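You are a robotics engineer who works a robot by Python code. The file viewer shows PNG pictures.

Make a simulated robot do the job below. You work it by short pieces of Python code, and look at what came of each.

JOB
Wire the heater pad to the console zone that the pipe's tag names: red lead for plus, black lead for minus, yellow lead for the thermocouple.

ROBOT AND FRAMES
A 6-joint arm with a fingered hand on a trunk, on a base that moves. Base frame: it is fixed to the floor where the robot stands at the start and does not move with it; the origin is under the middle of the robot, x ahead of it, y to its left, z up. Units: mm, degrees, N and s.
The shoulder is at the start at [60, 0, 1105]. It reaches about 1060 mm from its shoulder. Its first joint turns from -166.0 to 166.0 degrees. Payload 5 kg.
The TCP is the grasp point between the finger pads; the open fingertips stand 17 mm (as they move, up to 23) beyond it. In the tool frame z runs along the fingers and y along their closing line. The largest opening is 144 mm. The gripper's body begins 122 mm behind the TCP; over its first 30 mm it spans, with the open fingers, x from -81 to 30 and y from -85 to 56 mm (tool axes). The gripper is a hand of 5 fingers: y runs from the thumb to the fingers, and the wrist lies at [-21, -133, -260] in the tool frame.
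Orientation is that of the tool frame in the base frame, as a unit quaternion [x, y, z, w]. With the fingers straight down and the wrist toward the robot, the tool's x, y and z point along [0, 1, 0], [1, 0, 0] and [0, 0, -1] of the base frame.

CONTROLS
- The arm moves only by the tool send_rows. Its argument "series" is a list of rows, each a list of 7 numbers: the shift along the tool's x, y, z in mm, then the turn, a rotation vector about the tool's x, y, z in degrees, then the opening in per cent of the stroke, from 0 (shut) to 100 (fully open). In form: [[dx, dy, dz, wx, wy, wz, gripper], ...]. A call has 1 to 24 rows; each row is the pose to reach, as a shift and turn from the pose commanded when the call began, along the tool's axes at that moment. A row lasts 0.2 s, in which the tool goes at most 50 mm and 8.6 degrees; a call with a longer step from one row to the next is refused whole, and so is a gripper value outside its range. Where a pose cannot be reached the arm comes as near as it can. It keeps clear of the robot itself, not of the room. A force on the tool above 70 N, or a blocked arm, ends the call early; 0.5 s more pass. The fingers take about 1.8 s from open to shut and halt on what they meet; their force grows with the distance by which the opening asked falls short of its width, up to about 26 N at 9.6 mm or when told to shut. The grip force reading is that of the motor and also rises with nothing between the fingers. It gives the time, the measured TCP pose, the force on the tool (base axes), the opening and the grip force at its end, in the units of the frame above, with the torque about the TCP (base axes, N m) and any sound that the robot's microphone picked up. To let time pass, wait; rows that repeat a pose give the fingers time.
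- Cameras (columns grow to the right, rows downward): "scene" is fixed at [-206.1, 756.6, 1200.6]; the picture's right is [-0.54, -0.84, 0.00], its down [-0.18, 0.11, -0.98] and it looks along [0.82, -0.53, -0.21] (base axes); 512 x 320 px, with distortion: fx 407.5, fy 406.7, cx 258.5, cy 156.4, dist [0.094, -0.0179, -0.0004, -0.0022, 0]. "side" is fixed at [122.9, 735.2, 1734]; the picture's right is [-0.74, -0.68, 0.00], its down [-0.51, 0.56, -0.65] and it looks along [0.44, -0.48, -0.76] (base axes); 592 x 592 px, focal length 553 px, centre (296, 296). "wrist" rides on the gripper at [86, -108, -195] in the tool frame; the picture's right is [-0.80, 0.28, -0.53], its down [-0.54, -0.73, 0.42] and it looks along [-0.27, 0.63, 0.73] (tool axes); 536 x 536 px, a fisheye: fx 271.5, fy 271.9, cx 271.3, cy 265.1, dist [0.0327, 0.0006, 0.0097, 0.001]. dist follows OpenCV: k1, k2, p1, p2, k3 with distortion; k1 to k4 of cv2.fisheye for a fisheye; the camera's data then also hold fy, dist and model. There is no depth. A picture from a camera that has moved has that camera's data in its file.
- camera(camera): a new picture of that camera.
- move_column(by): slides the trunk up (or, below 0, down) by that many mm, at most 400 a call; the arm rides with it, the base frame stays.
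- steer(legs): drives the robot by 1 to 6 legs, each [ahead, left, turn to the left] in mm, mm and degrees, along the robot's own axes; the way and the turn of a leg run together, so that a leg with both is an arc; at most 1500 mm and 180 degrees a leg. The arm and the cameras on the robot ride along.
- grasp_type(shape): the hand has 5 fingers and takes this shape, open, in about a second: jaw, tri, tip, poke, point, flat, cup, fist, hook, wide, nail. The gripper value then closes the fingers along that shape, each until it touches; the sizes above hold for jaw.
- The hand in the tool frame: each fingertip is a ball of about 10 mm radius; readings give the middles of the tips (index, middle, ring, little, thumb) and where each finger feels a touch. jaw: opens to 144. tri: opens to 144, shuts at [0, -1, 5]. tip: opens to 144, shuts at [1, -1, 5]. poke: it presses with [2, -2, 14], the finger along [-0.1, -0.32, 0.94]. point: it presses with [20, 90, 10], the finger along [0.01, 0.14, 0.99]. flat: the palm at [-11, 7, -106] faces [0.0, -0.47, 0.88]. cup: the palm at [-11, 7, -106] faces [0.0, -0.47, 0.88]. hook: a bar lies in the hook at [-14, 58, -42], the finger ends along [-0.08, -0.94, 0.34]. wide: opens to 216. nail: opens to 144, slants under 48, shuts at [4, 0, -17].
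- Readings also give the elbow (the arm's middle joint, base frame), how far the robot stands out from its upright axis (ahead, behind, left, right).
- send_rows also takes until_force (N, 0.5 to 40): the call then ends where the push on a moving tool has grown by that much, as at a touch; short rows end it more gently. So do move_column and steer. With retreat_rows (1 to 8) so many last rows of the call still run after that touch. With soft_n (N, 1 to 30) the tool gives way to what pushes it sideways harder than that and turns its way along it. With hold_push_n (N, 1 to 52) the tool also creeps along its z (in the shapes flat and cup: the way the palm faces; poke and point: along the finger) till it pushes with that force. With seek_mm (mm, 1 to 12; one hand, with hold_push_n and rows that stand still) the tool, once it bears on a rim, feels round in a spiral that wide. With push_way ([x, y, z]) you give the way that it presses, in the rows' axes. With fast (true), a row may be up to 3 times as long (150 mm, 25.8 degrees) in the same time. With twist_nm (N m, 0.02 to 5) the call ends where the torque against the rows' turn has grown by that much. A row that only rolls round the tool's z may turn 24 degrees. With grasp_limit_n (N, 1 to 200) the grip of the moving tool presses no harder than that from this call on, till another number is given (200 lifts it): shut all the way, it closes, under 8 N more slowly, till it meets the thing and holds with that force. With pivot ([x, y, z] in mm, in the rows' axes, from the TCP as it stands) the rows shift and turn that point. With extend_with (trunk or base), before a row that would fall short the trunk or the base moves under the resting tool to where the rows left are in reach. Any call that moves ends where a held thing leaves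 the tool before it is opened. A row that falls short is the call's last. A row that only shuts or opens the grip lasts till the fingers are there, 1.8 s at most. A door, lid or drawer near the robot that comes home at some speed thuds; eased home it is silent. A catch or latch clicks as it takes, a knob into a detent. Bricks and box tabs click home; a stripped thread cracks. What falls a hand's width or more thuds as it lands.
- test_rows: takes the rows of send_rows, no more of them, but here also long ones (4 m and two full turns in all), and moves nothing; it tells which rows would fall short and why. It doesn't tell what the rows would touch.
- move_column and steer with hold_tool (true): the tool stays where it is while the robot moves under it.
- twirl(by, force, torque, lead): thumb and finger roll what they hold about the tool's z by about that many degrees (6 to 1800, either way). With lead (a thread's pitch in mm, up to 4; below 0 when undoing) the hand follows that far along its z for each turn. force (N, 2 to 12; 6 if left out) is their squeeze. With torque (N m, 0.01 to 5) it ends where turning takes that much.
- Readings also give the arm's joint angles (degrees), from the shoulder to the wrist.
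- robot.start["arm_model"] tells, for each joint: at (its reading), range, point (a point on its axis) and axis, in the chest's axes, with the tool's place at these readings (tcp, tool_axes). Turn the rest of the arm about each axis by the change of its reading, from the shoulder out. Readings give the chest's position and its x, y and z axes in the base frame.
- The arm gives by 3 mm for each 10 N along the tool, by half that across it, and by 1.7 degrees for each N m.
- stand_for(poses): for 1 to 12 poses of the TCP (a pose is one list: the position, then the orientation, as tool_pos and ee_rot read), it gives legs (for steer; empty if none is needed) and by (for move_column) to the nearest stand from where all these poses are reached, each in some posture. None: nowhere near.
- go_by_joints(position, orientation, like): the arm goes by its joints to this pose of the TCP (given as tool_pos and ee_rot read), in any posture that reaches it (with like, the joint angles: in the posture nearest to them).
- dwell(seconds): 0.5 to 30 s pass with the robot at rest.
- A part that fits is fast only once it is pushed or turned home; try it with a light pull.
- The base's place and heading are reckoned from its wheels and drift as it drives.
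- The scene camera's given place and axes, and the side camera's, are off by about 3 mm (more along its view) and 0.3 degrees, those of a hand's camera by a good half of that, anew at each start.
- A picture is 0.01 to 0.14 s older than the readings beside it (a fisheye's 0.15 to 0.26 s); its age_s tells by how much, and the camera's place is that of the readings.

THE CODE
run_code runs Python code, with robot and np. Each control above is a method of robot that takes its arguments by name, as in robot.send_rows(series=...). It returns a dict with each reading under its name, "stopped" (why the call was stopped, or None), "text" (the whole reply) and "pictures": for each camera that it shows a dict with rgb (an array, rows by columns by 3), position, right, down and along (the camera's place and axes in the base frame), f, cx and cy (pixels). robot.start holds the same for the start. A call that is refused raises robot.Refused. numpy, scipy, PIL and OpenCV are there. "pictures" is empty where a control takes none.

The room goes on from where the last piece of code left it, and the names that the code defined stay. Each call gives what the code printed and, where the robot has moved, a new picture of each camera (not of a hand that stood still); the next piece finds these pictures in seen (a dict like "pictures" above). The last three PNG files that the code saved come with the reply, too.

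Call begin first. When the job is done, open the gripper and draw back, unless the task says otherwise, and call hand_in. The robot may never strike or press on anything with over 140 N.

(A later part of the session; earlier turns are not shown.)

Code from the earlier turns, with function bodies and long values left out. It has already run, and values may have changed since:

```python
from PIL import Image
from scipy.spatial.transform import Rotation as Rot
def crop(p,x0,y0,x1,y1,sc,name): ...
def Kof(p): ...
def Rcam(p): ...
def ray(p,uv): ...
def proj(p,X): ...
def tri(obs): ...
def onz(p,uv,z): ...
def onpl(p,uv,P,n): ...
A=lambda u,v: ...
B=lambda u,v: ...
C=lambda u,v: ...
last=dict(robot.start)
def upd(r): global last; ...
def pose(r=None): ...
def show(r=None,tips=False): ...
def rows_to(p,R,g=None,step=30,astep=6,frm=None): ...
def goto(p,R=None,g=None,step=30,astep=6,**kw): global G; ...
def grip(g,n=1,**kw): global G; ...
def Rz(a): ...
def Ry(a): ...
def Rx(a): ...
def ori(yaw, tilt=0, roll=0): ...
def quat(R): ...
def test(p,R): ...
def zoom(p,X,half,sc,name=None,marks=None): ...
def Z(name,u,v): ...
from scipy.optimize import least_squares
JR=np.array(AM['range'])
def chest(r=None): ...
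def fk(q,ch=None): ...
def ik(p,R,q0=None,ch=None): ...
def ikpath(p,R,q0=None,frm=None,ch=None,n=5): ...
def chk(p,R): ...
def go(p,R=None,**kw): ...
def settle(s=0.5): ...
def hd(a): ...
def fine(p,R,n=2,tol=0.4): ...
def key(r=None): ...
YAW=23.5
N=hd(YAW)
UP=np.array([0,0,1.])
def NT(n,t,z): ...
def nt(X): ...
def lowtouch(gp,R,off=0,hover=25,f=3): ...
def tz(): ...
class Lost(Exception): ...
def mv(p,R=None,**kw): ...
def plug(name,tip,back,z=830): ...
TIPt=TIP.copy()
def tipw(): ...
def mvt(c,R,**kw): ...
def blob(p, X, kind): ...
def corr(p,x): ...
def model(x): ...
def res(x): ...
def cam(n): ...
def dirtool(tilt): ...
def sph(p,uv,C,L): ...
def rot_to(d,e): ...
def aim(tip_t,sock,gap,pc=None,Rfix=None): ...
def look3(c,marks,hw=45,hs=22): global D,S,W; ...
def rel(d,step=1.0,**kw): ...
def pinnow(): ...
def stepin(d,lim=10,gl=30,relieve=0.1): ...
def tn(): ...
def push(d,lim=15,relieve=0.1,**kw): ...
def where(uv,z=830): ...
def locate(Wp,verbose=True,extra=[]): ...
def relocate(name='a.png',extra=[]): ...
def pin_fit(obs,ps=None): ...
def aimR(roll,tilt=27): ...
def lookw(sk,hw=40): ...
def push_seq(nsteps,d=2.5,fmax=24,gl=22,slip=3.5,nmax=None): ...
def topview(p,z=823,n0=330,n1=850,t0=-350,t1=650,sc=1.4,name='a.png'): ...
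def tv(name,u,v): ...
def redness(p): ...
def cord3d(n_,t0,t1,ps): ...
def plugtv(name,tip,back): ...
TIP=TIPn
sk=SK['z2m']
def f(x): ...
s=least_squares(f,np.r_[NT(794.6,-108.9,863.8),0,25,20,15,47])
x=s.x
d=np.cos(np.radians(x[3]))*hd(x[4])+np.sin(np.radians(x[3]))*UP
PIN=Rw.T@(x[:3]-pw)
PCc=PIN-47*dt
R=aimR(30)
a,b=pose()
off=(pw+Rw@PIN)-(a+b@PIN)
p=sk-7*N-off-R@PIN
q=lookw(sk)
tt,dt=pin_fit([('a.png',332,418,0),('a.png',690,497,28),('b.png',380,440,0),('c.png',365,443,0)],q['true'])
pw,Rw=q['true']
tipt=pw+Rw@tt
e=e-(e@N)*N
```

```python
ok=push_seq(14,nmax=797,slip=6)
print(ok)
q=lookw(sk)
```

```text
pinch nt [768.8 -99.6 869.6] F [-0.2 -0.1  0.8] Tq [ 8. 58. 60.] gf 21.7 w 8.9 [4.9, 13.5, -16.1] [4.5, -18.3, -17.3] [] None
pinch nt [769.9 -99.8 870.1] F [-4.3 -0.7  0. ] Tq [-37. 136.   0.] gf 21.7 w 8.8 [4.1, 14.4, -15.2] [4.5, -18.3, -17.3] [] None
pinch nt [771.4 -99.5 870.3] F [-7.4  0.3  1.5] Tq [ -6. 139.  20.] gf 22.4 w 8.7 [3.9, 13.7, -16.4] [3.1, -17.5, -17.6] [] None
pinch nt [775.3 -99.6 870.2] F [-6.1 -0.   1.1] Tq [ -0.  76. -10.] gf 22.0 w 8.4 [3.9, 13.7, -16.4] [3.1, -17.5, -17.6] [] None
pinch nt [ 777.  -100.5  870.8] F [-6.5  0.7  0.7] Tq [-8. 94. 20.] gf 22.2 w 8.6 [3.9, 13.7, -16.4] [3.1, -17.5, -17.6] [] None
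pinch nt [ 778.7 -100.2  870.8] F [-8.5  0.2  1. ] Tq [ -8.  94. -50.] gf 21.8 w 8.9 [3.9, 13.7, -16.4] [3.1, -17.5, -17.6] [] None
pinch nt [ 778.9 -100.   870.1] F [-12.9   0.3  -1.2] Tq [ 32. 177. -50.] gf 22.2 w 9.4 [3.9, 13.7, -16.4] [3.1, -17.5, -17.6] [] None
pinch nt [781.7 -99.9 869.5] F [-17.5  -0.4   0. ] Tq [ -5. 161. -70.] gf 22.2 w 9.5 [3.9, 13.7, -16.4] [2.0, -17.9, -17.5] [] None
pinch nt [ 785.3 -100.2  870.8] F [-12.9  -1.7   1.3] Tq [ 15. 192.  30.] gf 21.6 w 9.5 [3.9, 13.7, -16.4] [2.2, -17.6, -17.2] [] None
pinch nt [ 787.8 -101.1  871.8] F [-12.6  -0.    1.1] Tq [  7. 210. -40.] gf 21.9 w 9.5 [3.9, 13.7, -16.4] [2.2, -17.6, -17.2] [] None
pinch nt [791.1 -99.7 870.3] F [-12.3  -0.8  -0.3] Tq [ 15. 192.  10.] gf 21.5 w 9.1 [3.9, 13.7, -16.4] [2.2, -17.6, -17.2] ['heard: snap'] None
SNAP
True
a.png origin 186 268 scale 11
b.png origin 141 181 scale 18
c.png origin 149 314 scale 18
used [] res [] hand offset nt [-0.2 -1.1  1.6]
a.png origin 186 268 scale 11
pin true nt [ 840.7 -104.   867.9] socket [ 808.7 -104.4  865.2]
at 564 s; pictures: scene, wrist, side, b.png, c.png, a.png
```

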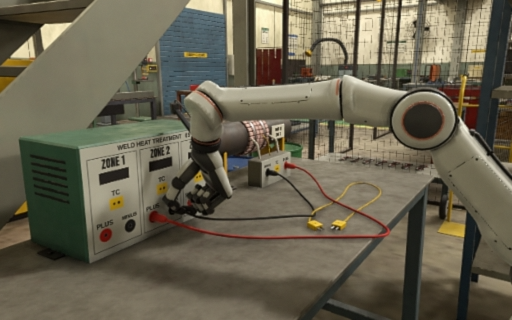

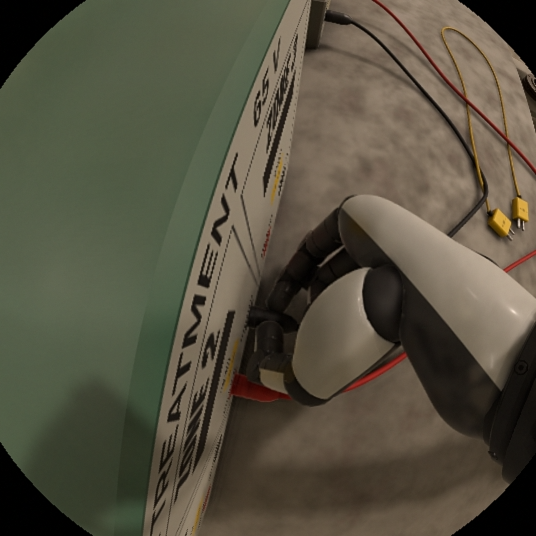

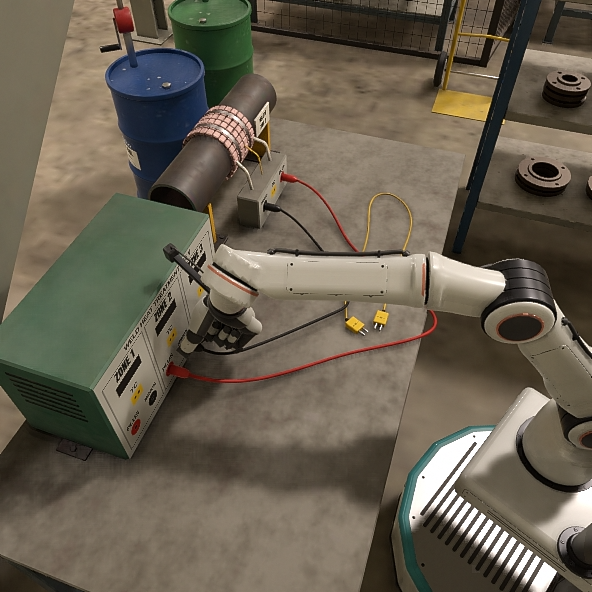

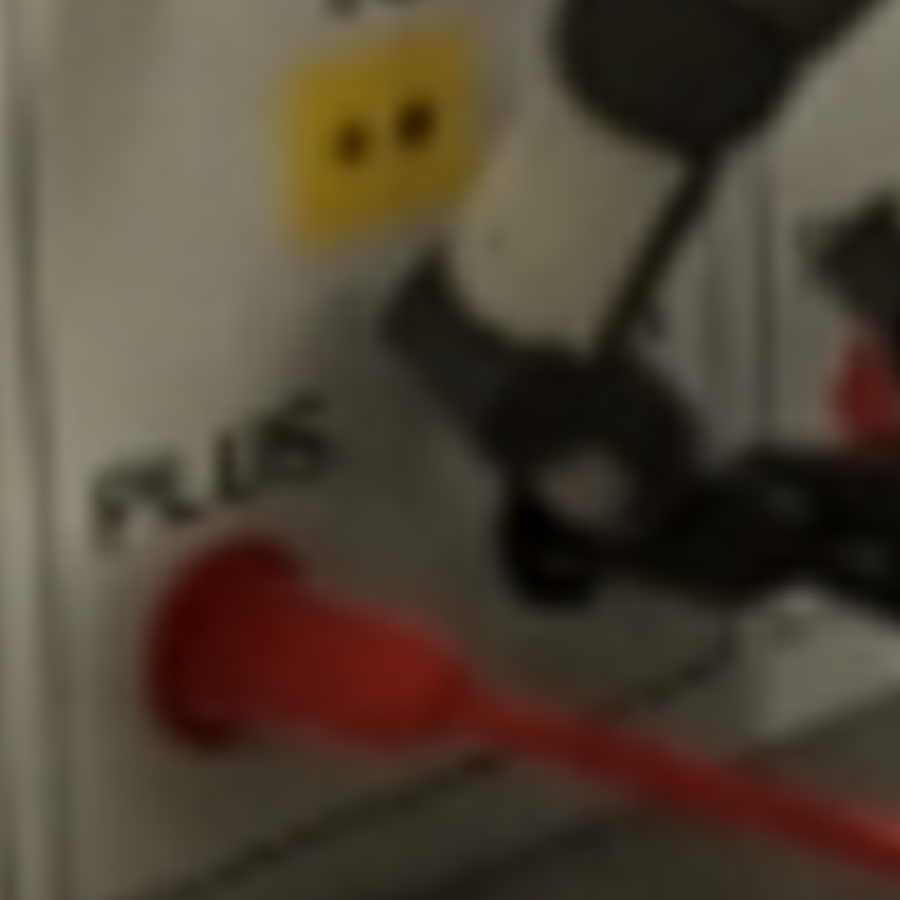

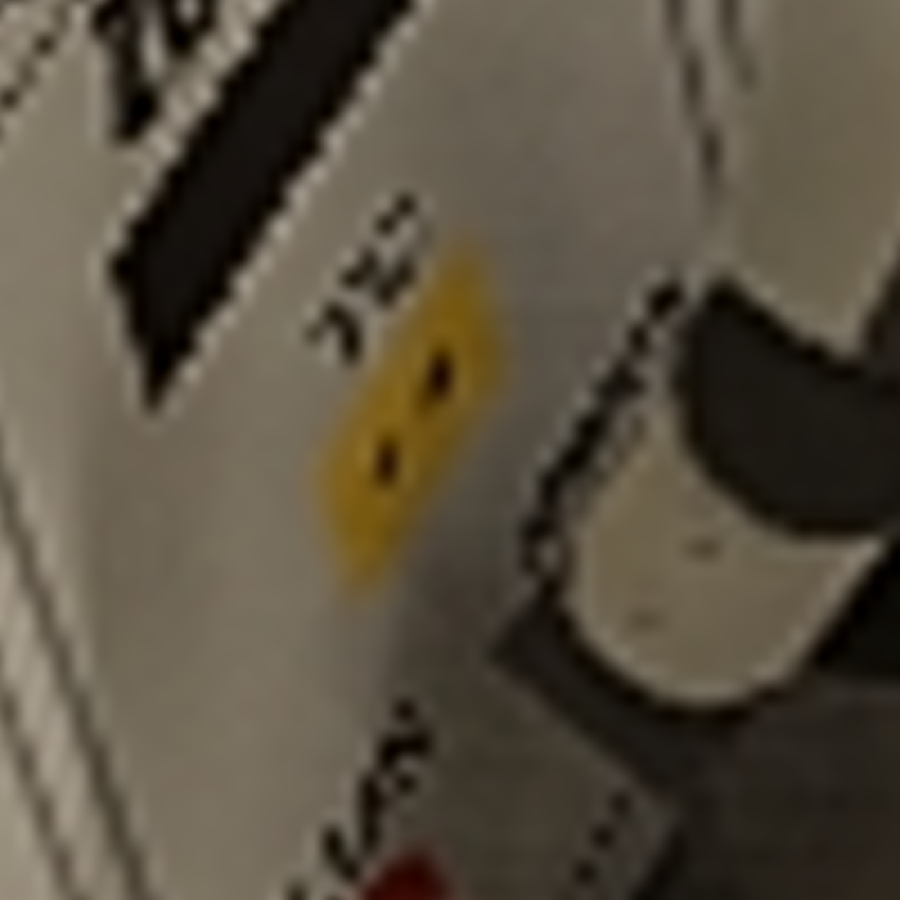

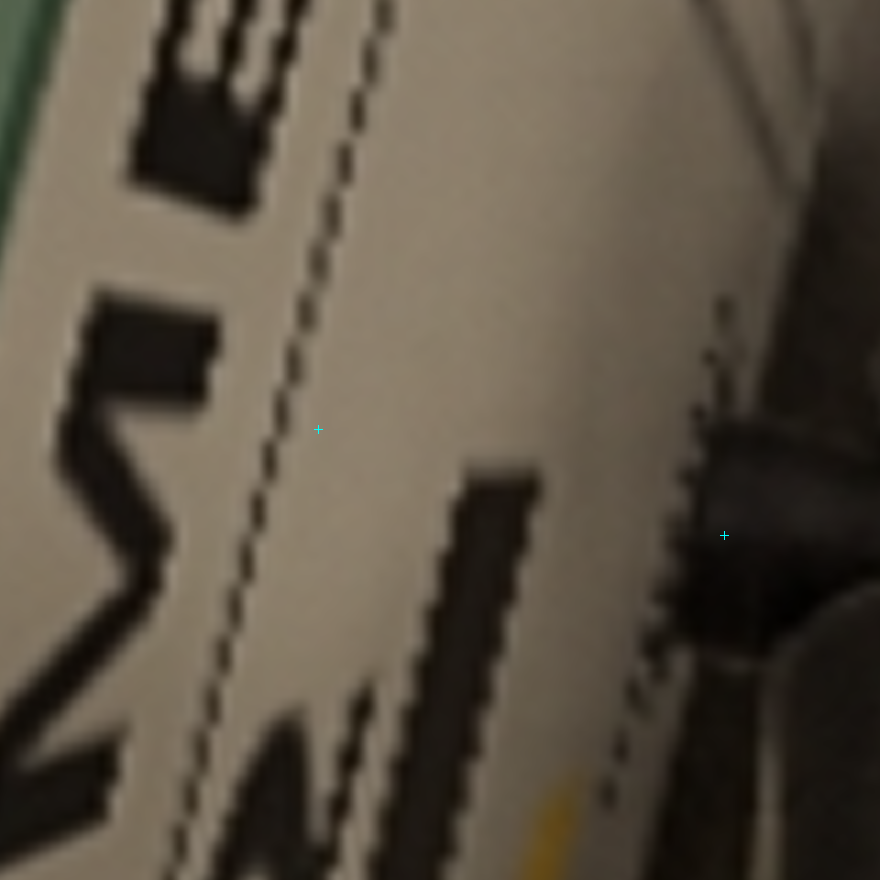

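```python
push(2.0,lim=8,grasp_limit_n=22)
F=np.array(last['wrist_force'])@N
rel(-min(6,abs(F)*0.3+0.5)*N,step=1.5);tn()
grip(22,2);tn()
rel(-25*N+40*UP,step=5,until_force=4);tn()
a,b=pose()
mv(a-60*N+60*UP,b,step=15);tn()
```

```text
pinch nt [ 792.7 -100.4  871.2] F [-14.5   0.6  -0.9] Tq [ -22.  100. -170.] gf 22.1 w 9.1 [3.9, 13.7, -16.4] [2.3, -17.6, -18.3] [] None
pinch nt [ 790.9 -101.1  869.6] F [-0.7 -0.5  2.4] Tq [-19.  68.  20.] gf 13.5 w 9.1 [4.7, 14.8, -15.5] [1.6, -18.0, -18.2] [] None
pinch nt [ 792.4 -101.2  871.9] F [ 0.8 -0.5  0.1] Tq [-10. -26.   0.] gf 0.0 w 31.5 [3.3, 26.4, -15.5] [2.8, -26.7, -18.0] [] None
pinch nt [765.2 -99.1 911.2] F [ 0.7 -0.3 -0.6] Tq [-11.  50.  10.] gf 0.0 w 31.5 [3.3, 26.4, -15.5] [2.8, -26.7, -18.0] [] None
pinch nt [706.8 -99.2 972.1] F [-0.1  0.4 -0.3] Tq [ 29.  34. -10.] gf 0.1 w 31.5 [3.3, 26.4, -15.5] [2.8, -26.7, -18.0] [] None
at 572 s; pictures: scene, wrist, side
```

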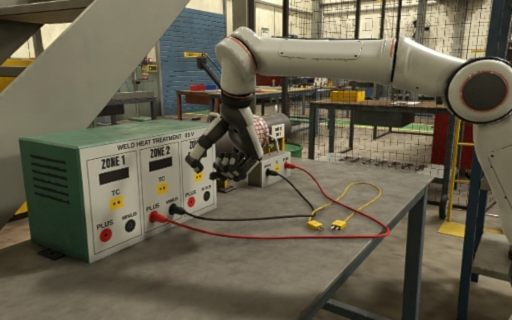

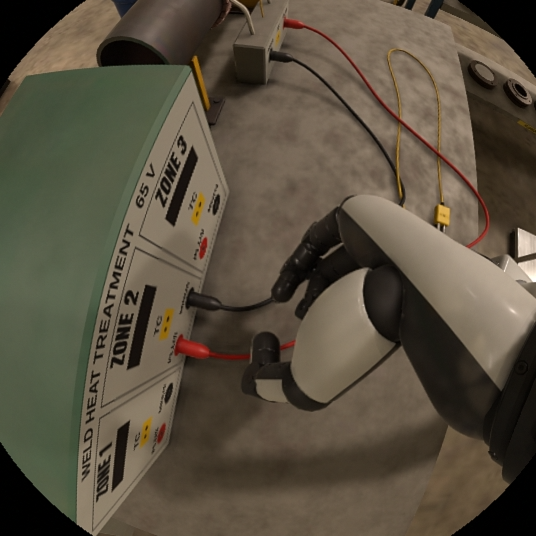

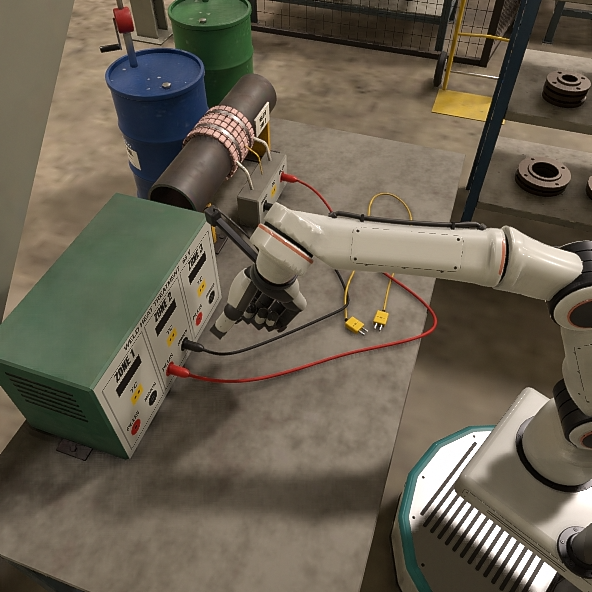

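```python
R=ori(YAW,20,0)
mvt(NT(640,-10,930),R,step=20,astep=4);settle()
W=cam('wrist');D=cam('side');S=cam('scene')
topview(W,826,380,700,-20,300,3,'a.png')
zoom(D,NT(520,130,826),45,10,'c.png')
Image.fromarray(W['rgb']).resize((1072,1072),Image.BICUBIC).save('b.png')
```

```text
c.png origin 314 261 scale 10
at 575 s; pictures: scene, wrist, side, a.png, c.png, b.png
```

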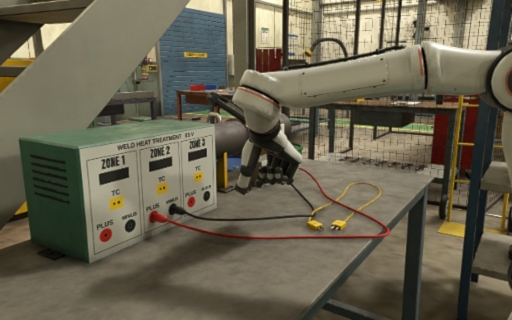

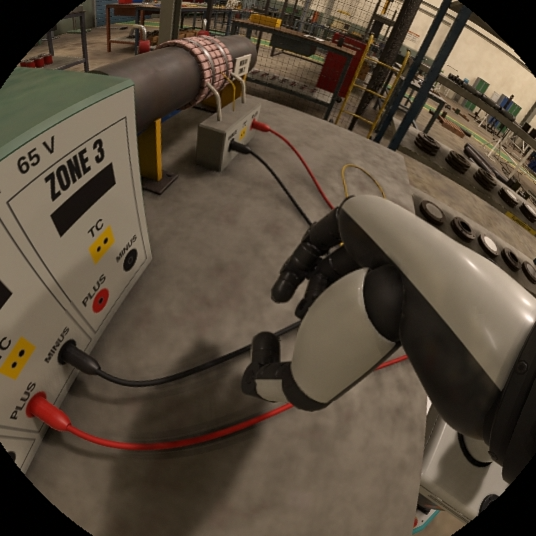

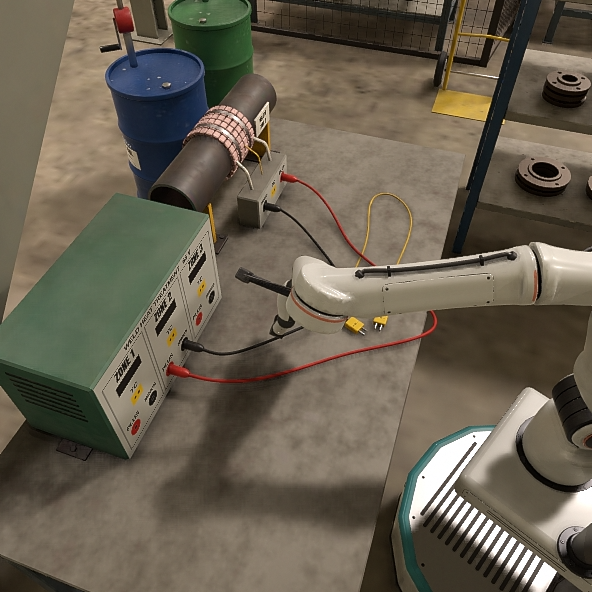

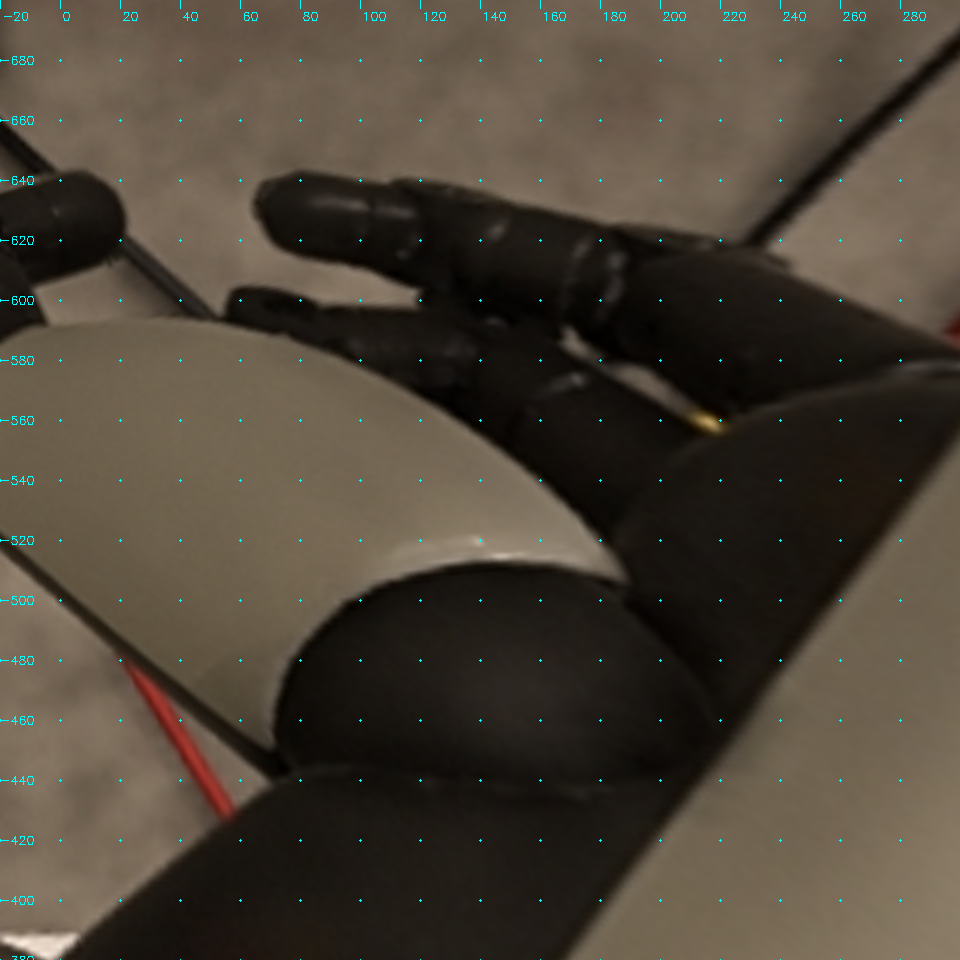

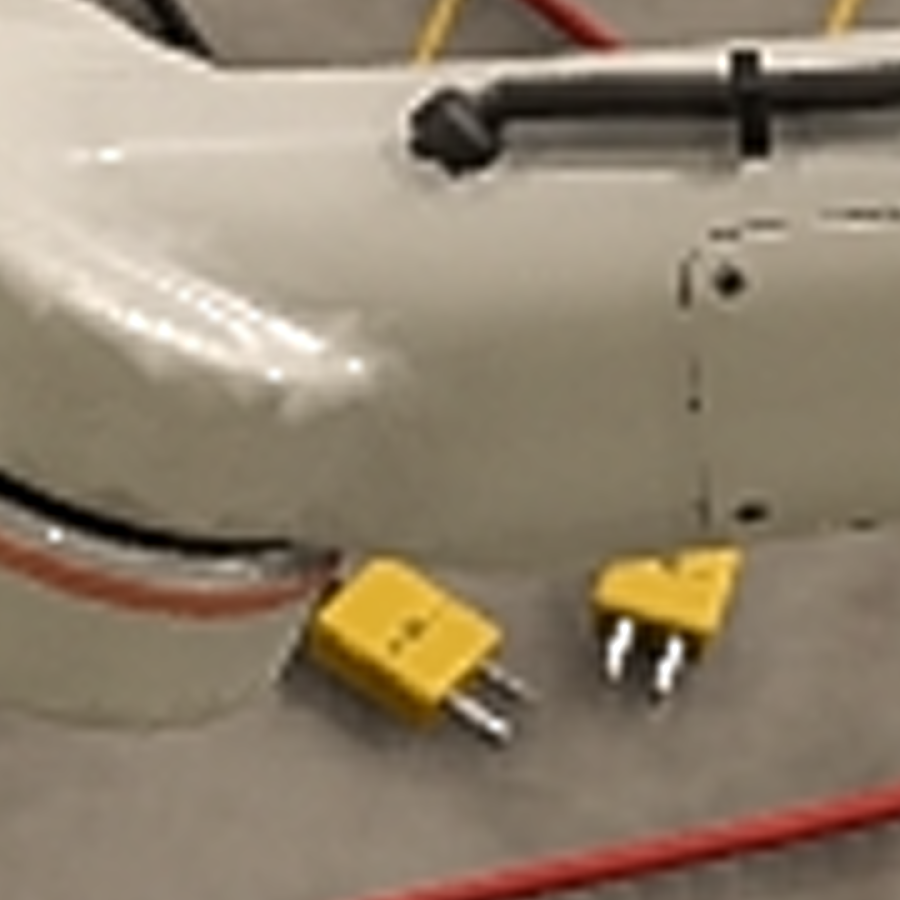

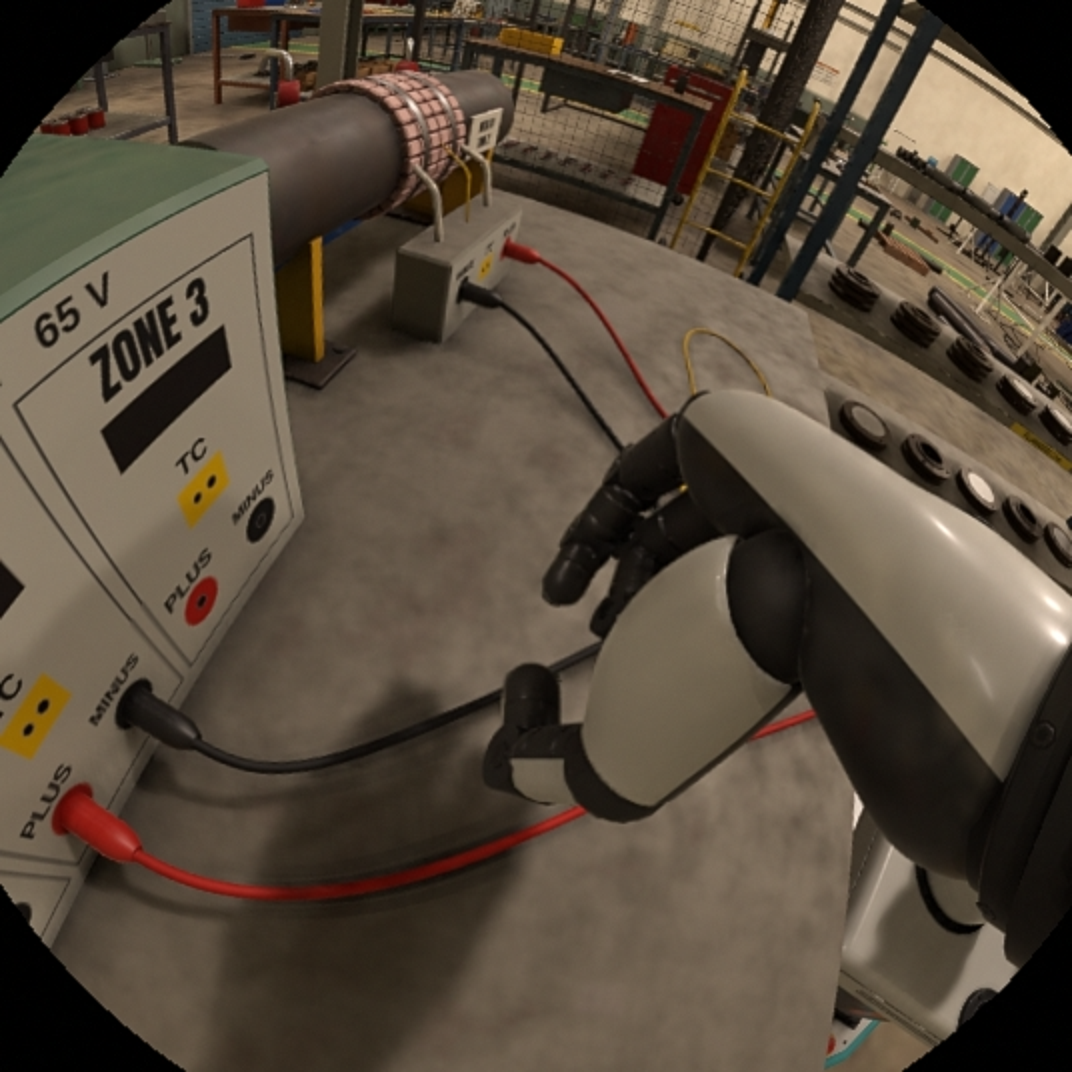

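```python
print(last['joint angles'],JR)
for yaw in (60,90,115,140,170):
  for tilt in (0,20):
    for c in [(520,200,900),(520,110,830),(470,130,830)]:
        R=ori(yaw,tilt,0);q_,e=ikpath(NT(*c)-R@TIP,R)
        print(yaw,tilt,c,np.round(q_),round(e,1))
```

```text
[-42.7, 8.9, 0.0, 90.6, -70.5, 95.1, 94.8] [[-164.  164.]
 [ -84.  118.]
 [   0.    0.]
 [   2.  147.]
 [-164.  164.]
 [-164.  164.]
 [-172.  172.]]
60 0 (520, 200, 900) [-10. -12.   0. 114. -46.  61.  37.] 0.0
60 0 (520, 110, 830) [-24. -11.   0. 123. -55.  60.  59.] 0.0
60 0 (470, 130, 830) [-21. -20.   0. 131. -53.  58.  55.] 0.0
60 20 (520, 200, 900) [  1. -19.   0. 124. -16.  40.  29.] 0.0
60 20 (520, 110, 830) [-15. -21.   0. 135. -37.  34.  64.] 0.0
60 20 (470, 130, 830) [ -9. -29.   0. 141. -29.  34.  51.] 0.0
90 0 (520, 200, 900) [  0. -14.   0. 116. -12.  48. -13.] 0.0
90 0 (520, 110, 830) [-14. -16.   0. 127. -25.  38.  14.] 0.0
90 0 (470, 130, 830) [ -8. -24.   0. 134. -19.  39.   4.] 0.0
90 20 (520, 200, 900) [ 13. -12.   0. 117.  21.  53. -39.] 0.0
90 20 (520, 110, 830) [  0. -16.   0. 131.  24.  35. -26.] 0.0
90 20 (470, 130, 830) [  8. -22.   0. 136.  27.  41. -37.] 0.0
115 0 (520, 200, 900) [  8.  -9.   0. 112.  11.  57. -61.] 0.0
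115 0 (520, 110, 830) [ -4. -13.   0. 125.  12.  40. -46.] 0.0
115 0 (470, 130, 830) [  2. -20.   0. 131.  15.  44. -55.] 0.0
115 20 (520, 200, 900) [ 17.  -1.   0. 106.  22.  74. -73.] 0.0
115 20 (520, 110, 830) [  7.  -6.   0. 122.  32.  57. -68.] 0.0
115 20 (470, 130, 830) [ 14. -11.   0. 127.  30.  63. -75.] 0.0
140 0 (520, 200, 900) [ 13.  -1.   0. 104.  16.  75. -96.] 0.0
140 0 (520, 110, 830) [  2.  -6.   0. 119.  23.  58. -88.] 0.0
140 0 (470, 130, 830) [  8. -12.   0. 124.  23.  63. -95.] 0.0
140 20 (520, 200, 900) [ 17.  11.   0.  92.  13.  97. -98.] 0.0
140 20 (520, 110, 830) [  8.   5.   0. 109.  23.  79. -93.] 0.0
140 20 (470, 130, 830) [ 14.   1.   0. 115.  21.  83. -99.] 0.0
170 0 (520, 200, 900) [  13.   10.    0.   90.    6.  100. -130.] 0.0
170 0 (520, 110, 830) [   4.    5.    0.  107.   16.   82. -122.] 0.0
170 0 (470, 130, 830) [   9.   -1.    0.  113.   15.   85. -128.] 0.0
170 20 (520, 200, 900) [  12.   24.    0.   75.   -7.  125. -129.] 0.0
170 20 (520, 110, 830) [   5.   18.    0.   93.    6.  104. -119.] 0.0
170 20 (470, 130, 830) [   9.   13.    0.  100.    4.  106. -125.] 0.0
at 575 s; pictures: none, as the robot has not moved
```

```python
mvt(NT(600,100,950),ori(60,10,0),step=20,astep=5)
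mvt(NT(530,220,910),ori(115,10,0),step=20,astep=5);settle()
W=cam('wrist');D=cam('side');S=cam('scene')
topview(W,826,380,700,-20,300,3,'a.png')
Image.fromarray(W['rgb']).resize((1072,1072),Image.BICUBIC).save('b.png')
```

```text
at 581 s; pictures: scene, wrist, side, a.png, b.png
```

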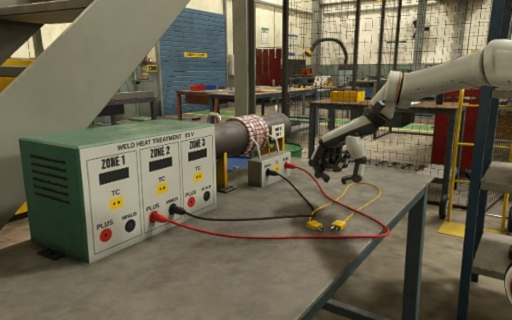

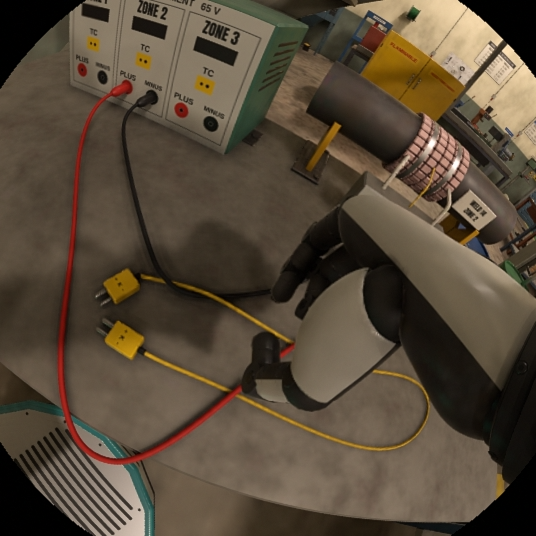

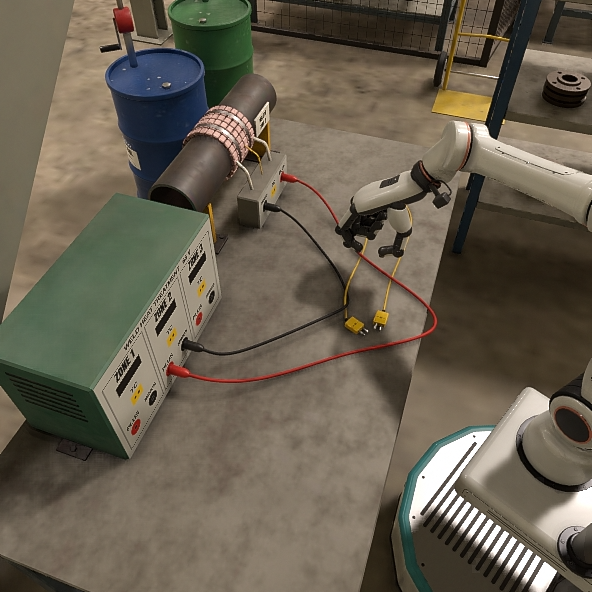

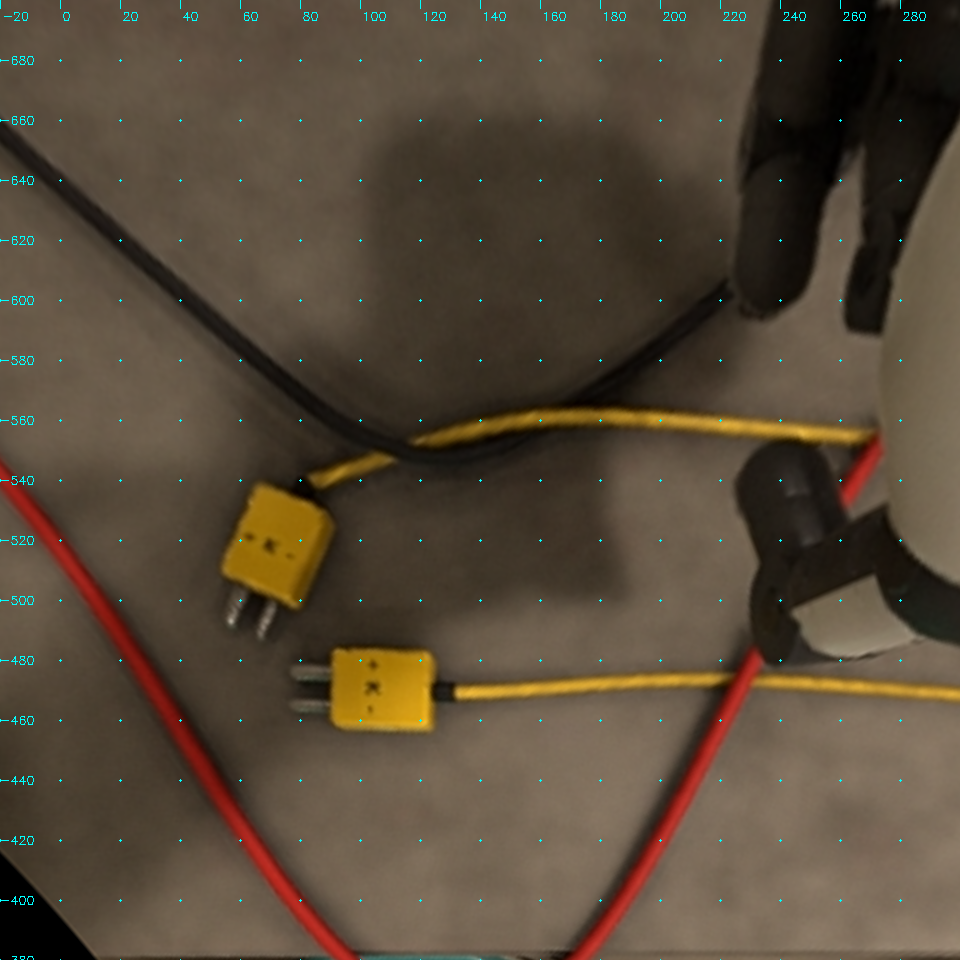

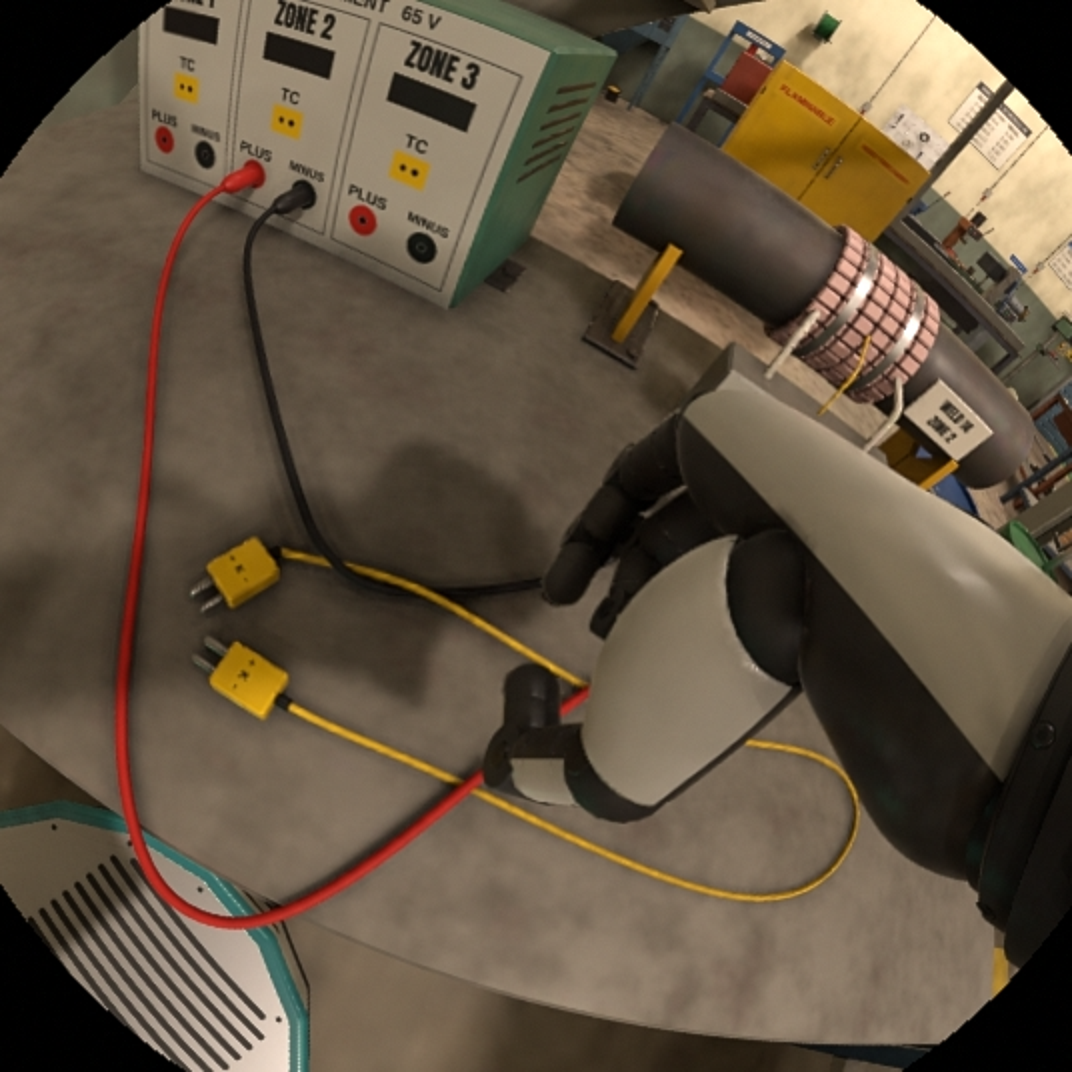

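```python
upd(robot.grasp_type(shape='tip'));TIP=TIPt
grip(24,2,grasp_limit_n=12);key()
mvt(NT(478,150,880),ori(113.5,20,0),step=15,astep=4);settle()
W=cam('wrist');D=cam('side');S=cam('scene')
topview(W,835,440,550,40,150,8,'a.png')
zoom(W,NT(470,104,828),30,15,'b.png')
zoom(D,NT(480,110,845),45,10,'c.png')
key()
```

```text
t 583.9 pos [571.7, 9.6, 891.4] F [0.3, 2.1, -0.3] T [-0.02, 0.0, -0.01] w 33.7 gf 0.1 tips [0.5, 25.9, 5.6] [-0.3, -28.6, 4.4] touch None stop None 
b.png origin 178 304 scale 15
c.png origin 331 267 scale 10
t 586.1 pos [500.2, 52.2, 885.9] F [-0.4, -0.8, 0.7] T [0.0, 0.01, 0.0] w 34.3 gf 0.1 tips [-0.3, 27.4, 6.5] [-0.3, -28.6, 4.4] touch None stop None
at 586 s; pictures: scene, wrist, side, a.png, b.png, c.png
```

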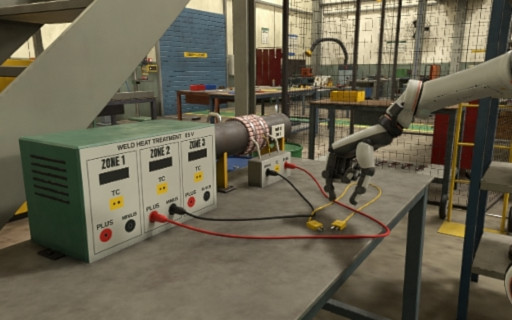

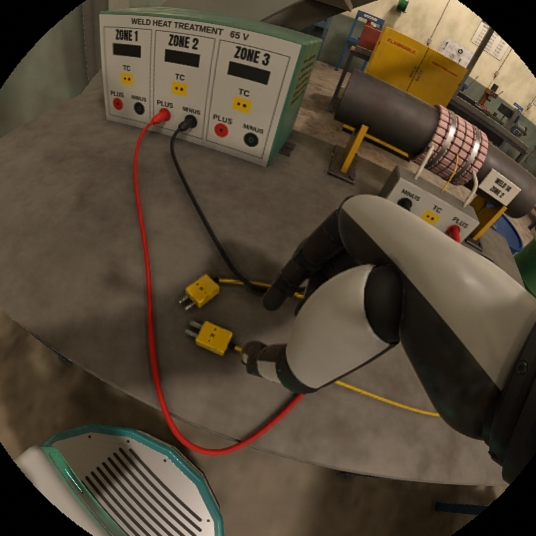

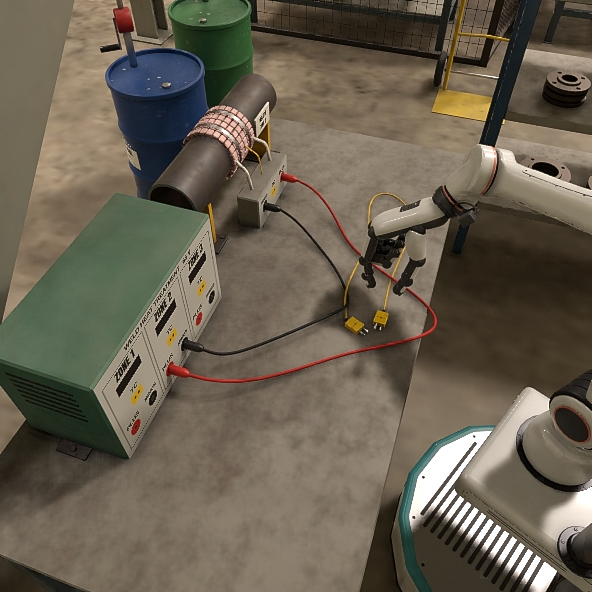

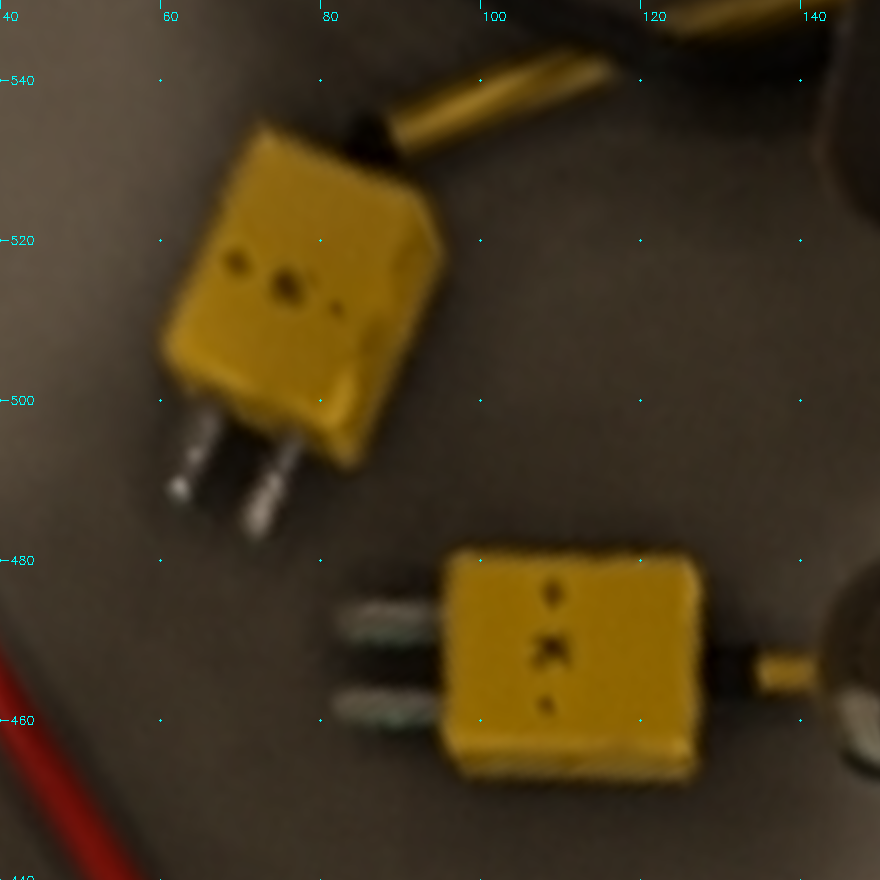

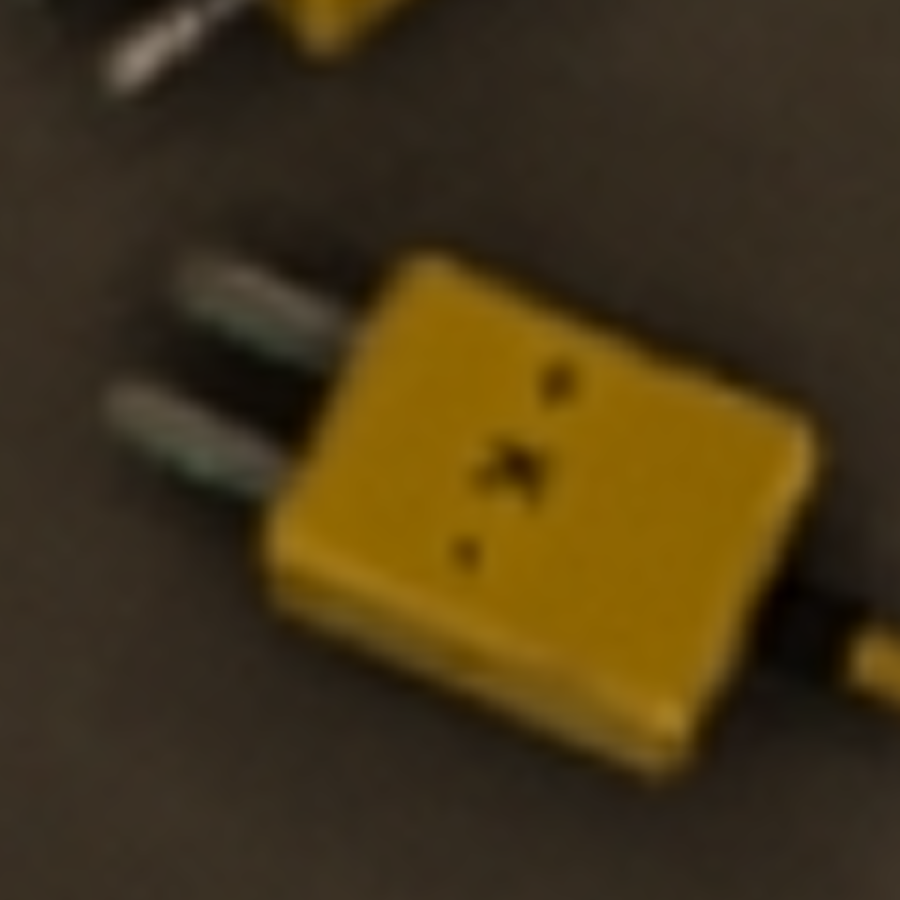

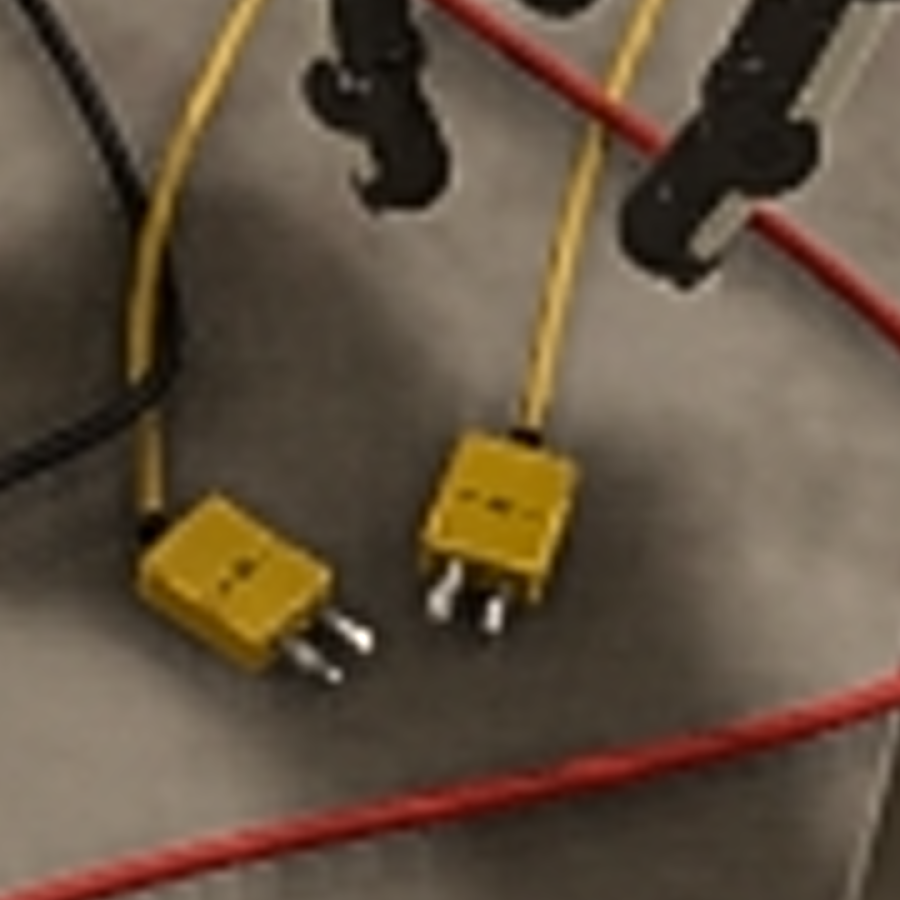

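```python
print('cam nt',nt(W['position']))
R=ori(113.5,22,0)
gp=NT(468.5,115,831)
lowtouch(gp,R,hover=22,f=3)
tn()
look3(NT(468.5,110,828),[],40,25)
```

```text
cam nt [ 370.3  137.2 1096.8]
STOPPED stopped in row 8: the force on the tool changed by as much as was asked; the commanded pose now lies on the row's line, as far along as the tool got
t 591.1 pos [476.1, 77.9, 838.2] F [-0.4, -0.7, 1.1] T [0.02, 0.02, 0.04] w 34.0 gf 0.0 tips [-0.3, 27.4, 6.5] [-0.3, -28.6, 4.4] touch [None, None, None, None, [-8.7, -31.4, 16.9]] stop stopped in row 8: the force on the tool changed by as much as was asked; the commanded pose now lies on the row's line, as far along as the tool got 
touch z [None, None, None, None, np.float64(819.5)]
pinch nt [467.1 116.  833.5] F [-0.6  0.5  1.1] Tq [ 26. -10.  40.] gf 0.0 w 34.0 [-0.3, 27.4, 6.5] [-0.3, -28.6, 4.4] [] stopped in row 8: the force on the tool changed by as much as was asked; the commanded pose now lies on the row's line, as far along as the tool got
a.png origin 216 284 scale 11
b.png origin 313 200 scale 18
c.png origin 356 293 scale 18
at 591 s; pictures: scene, wrist, side, a.png, b.png, c.png
```

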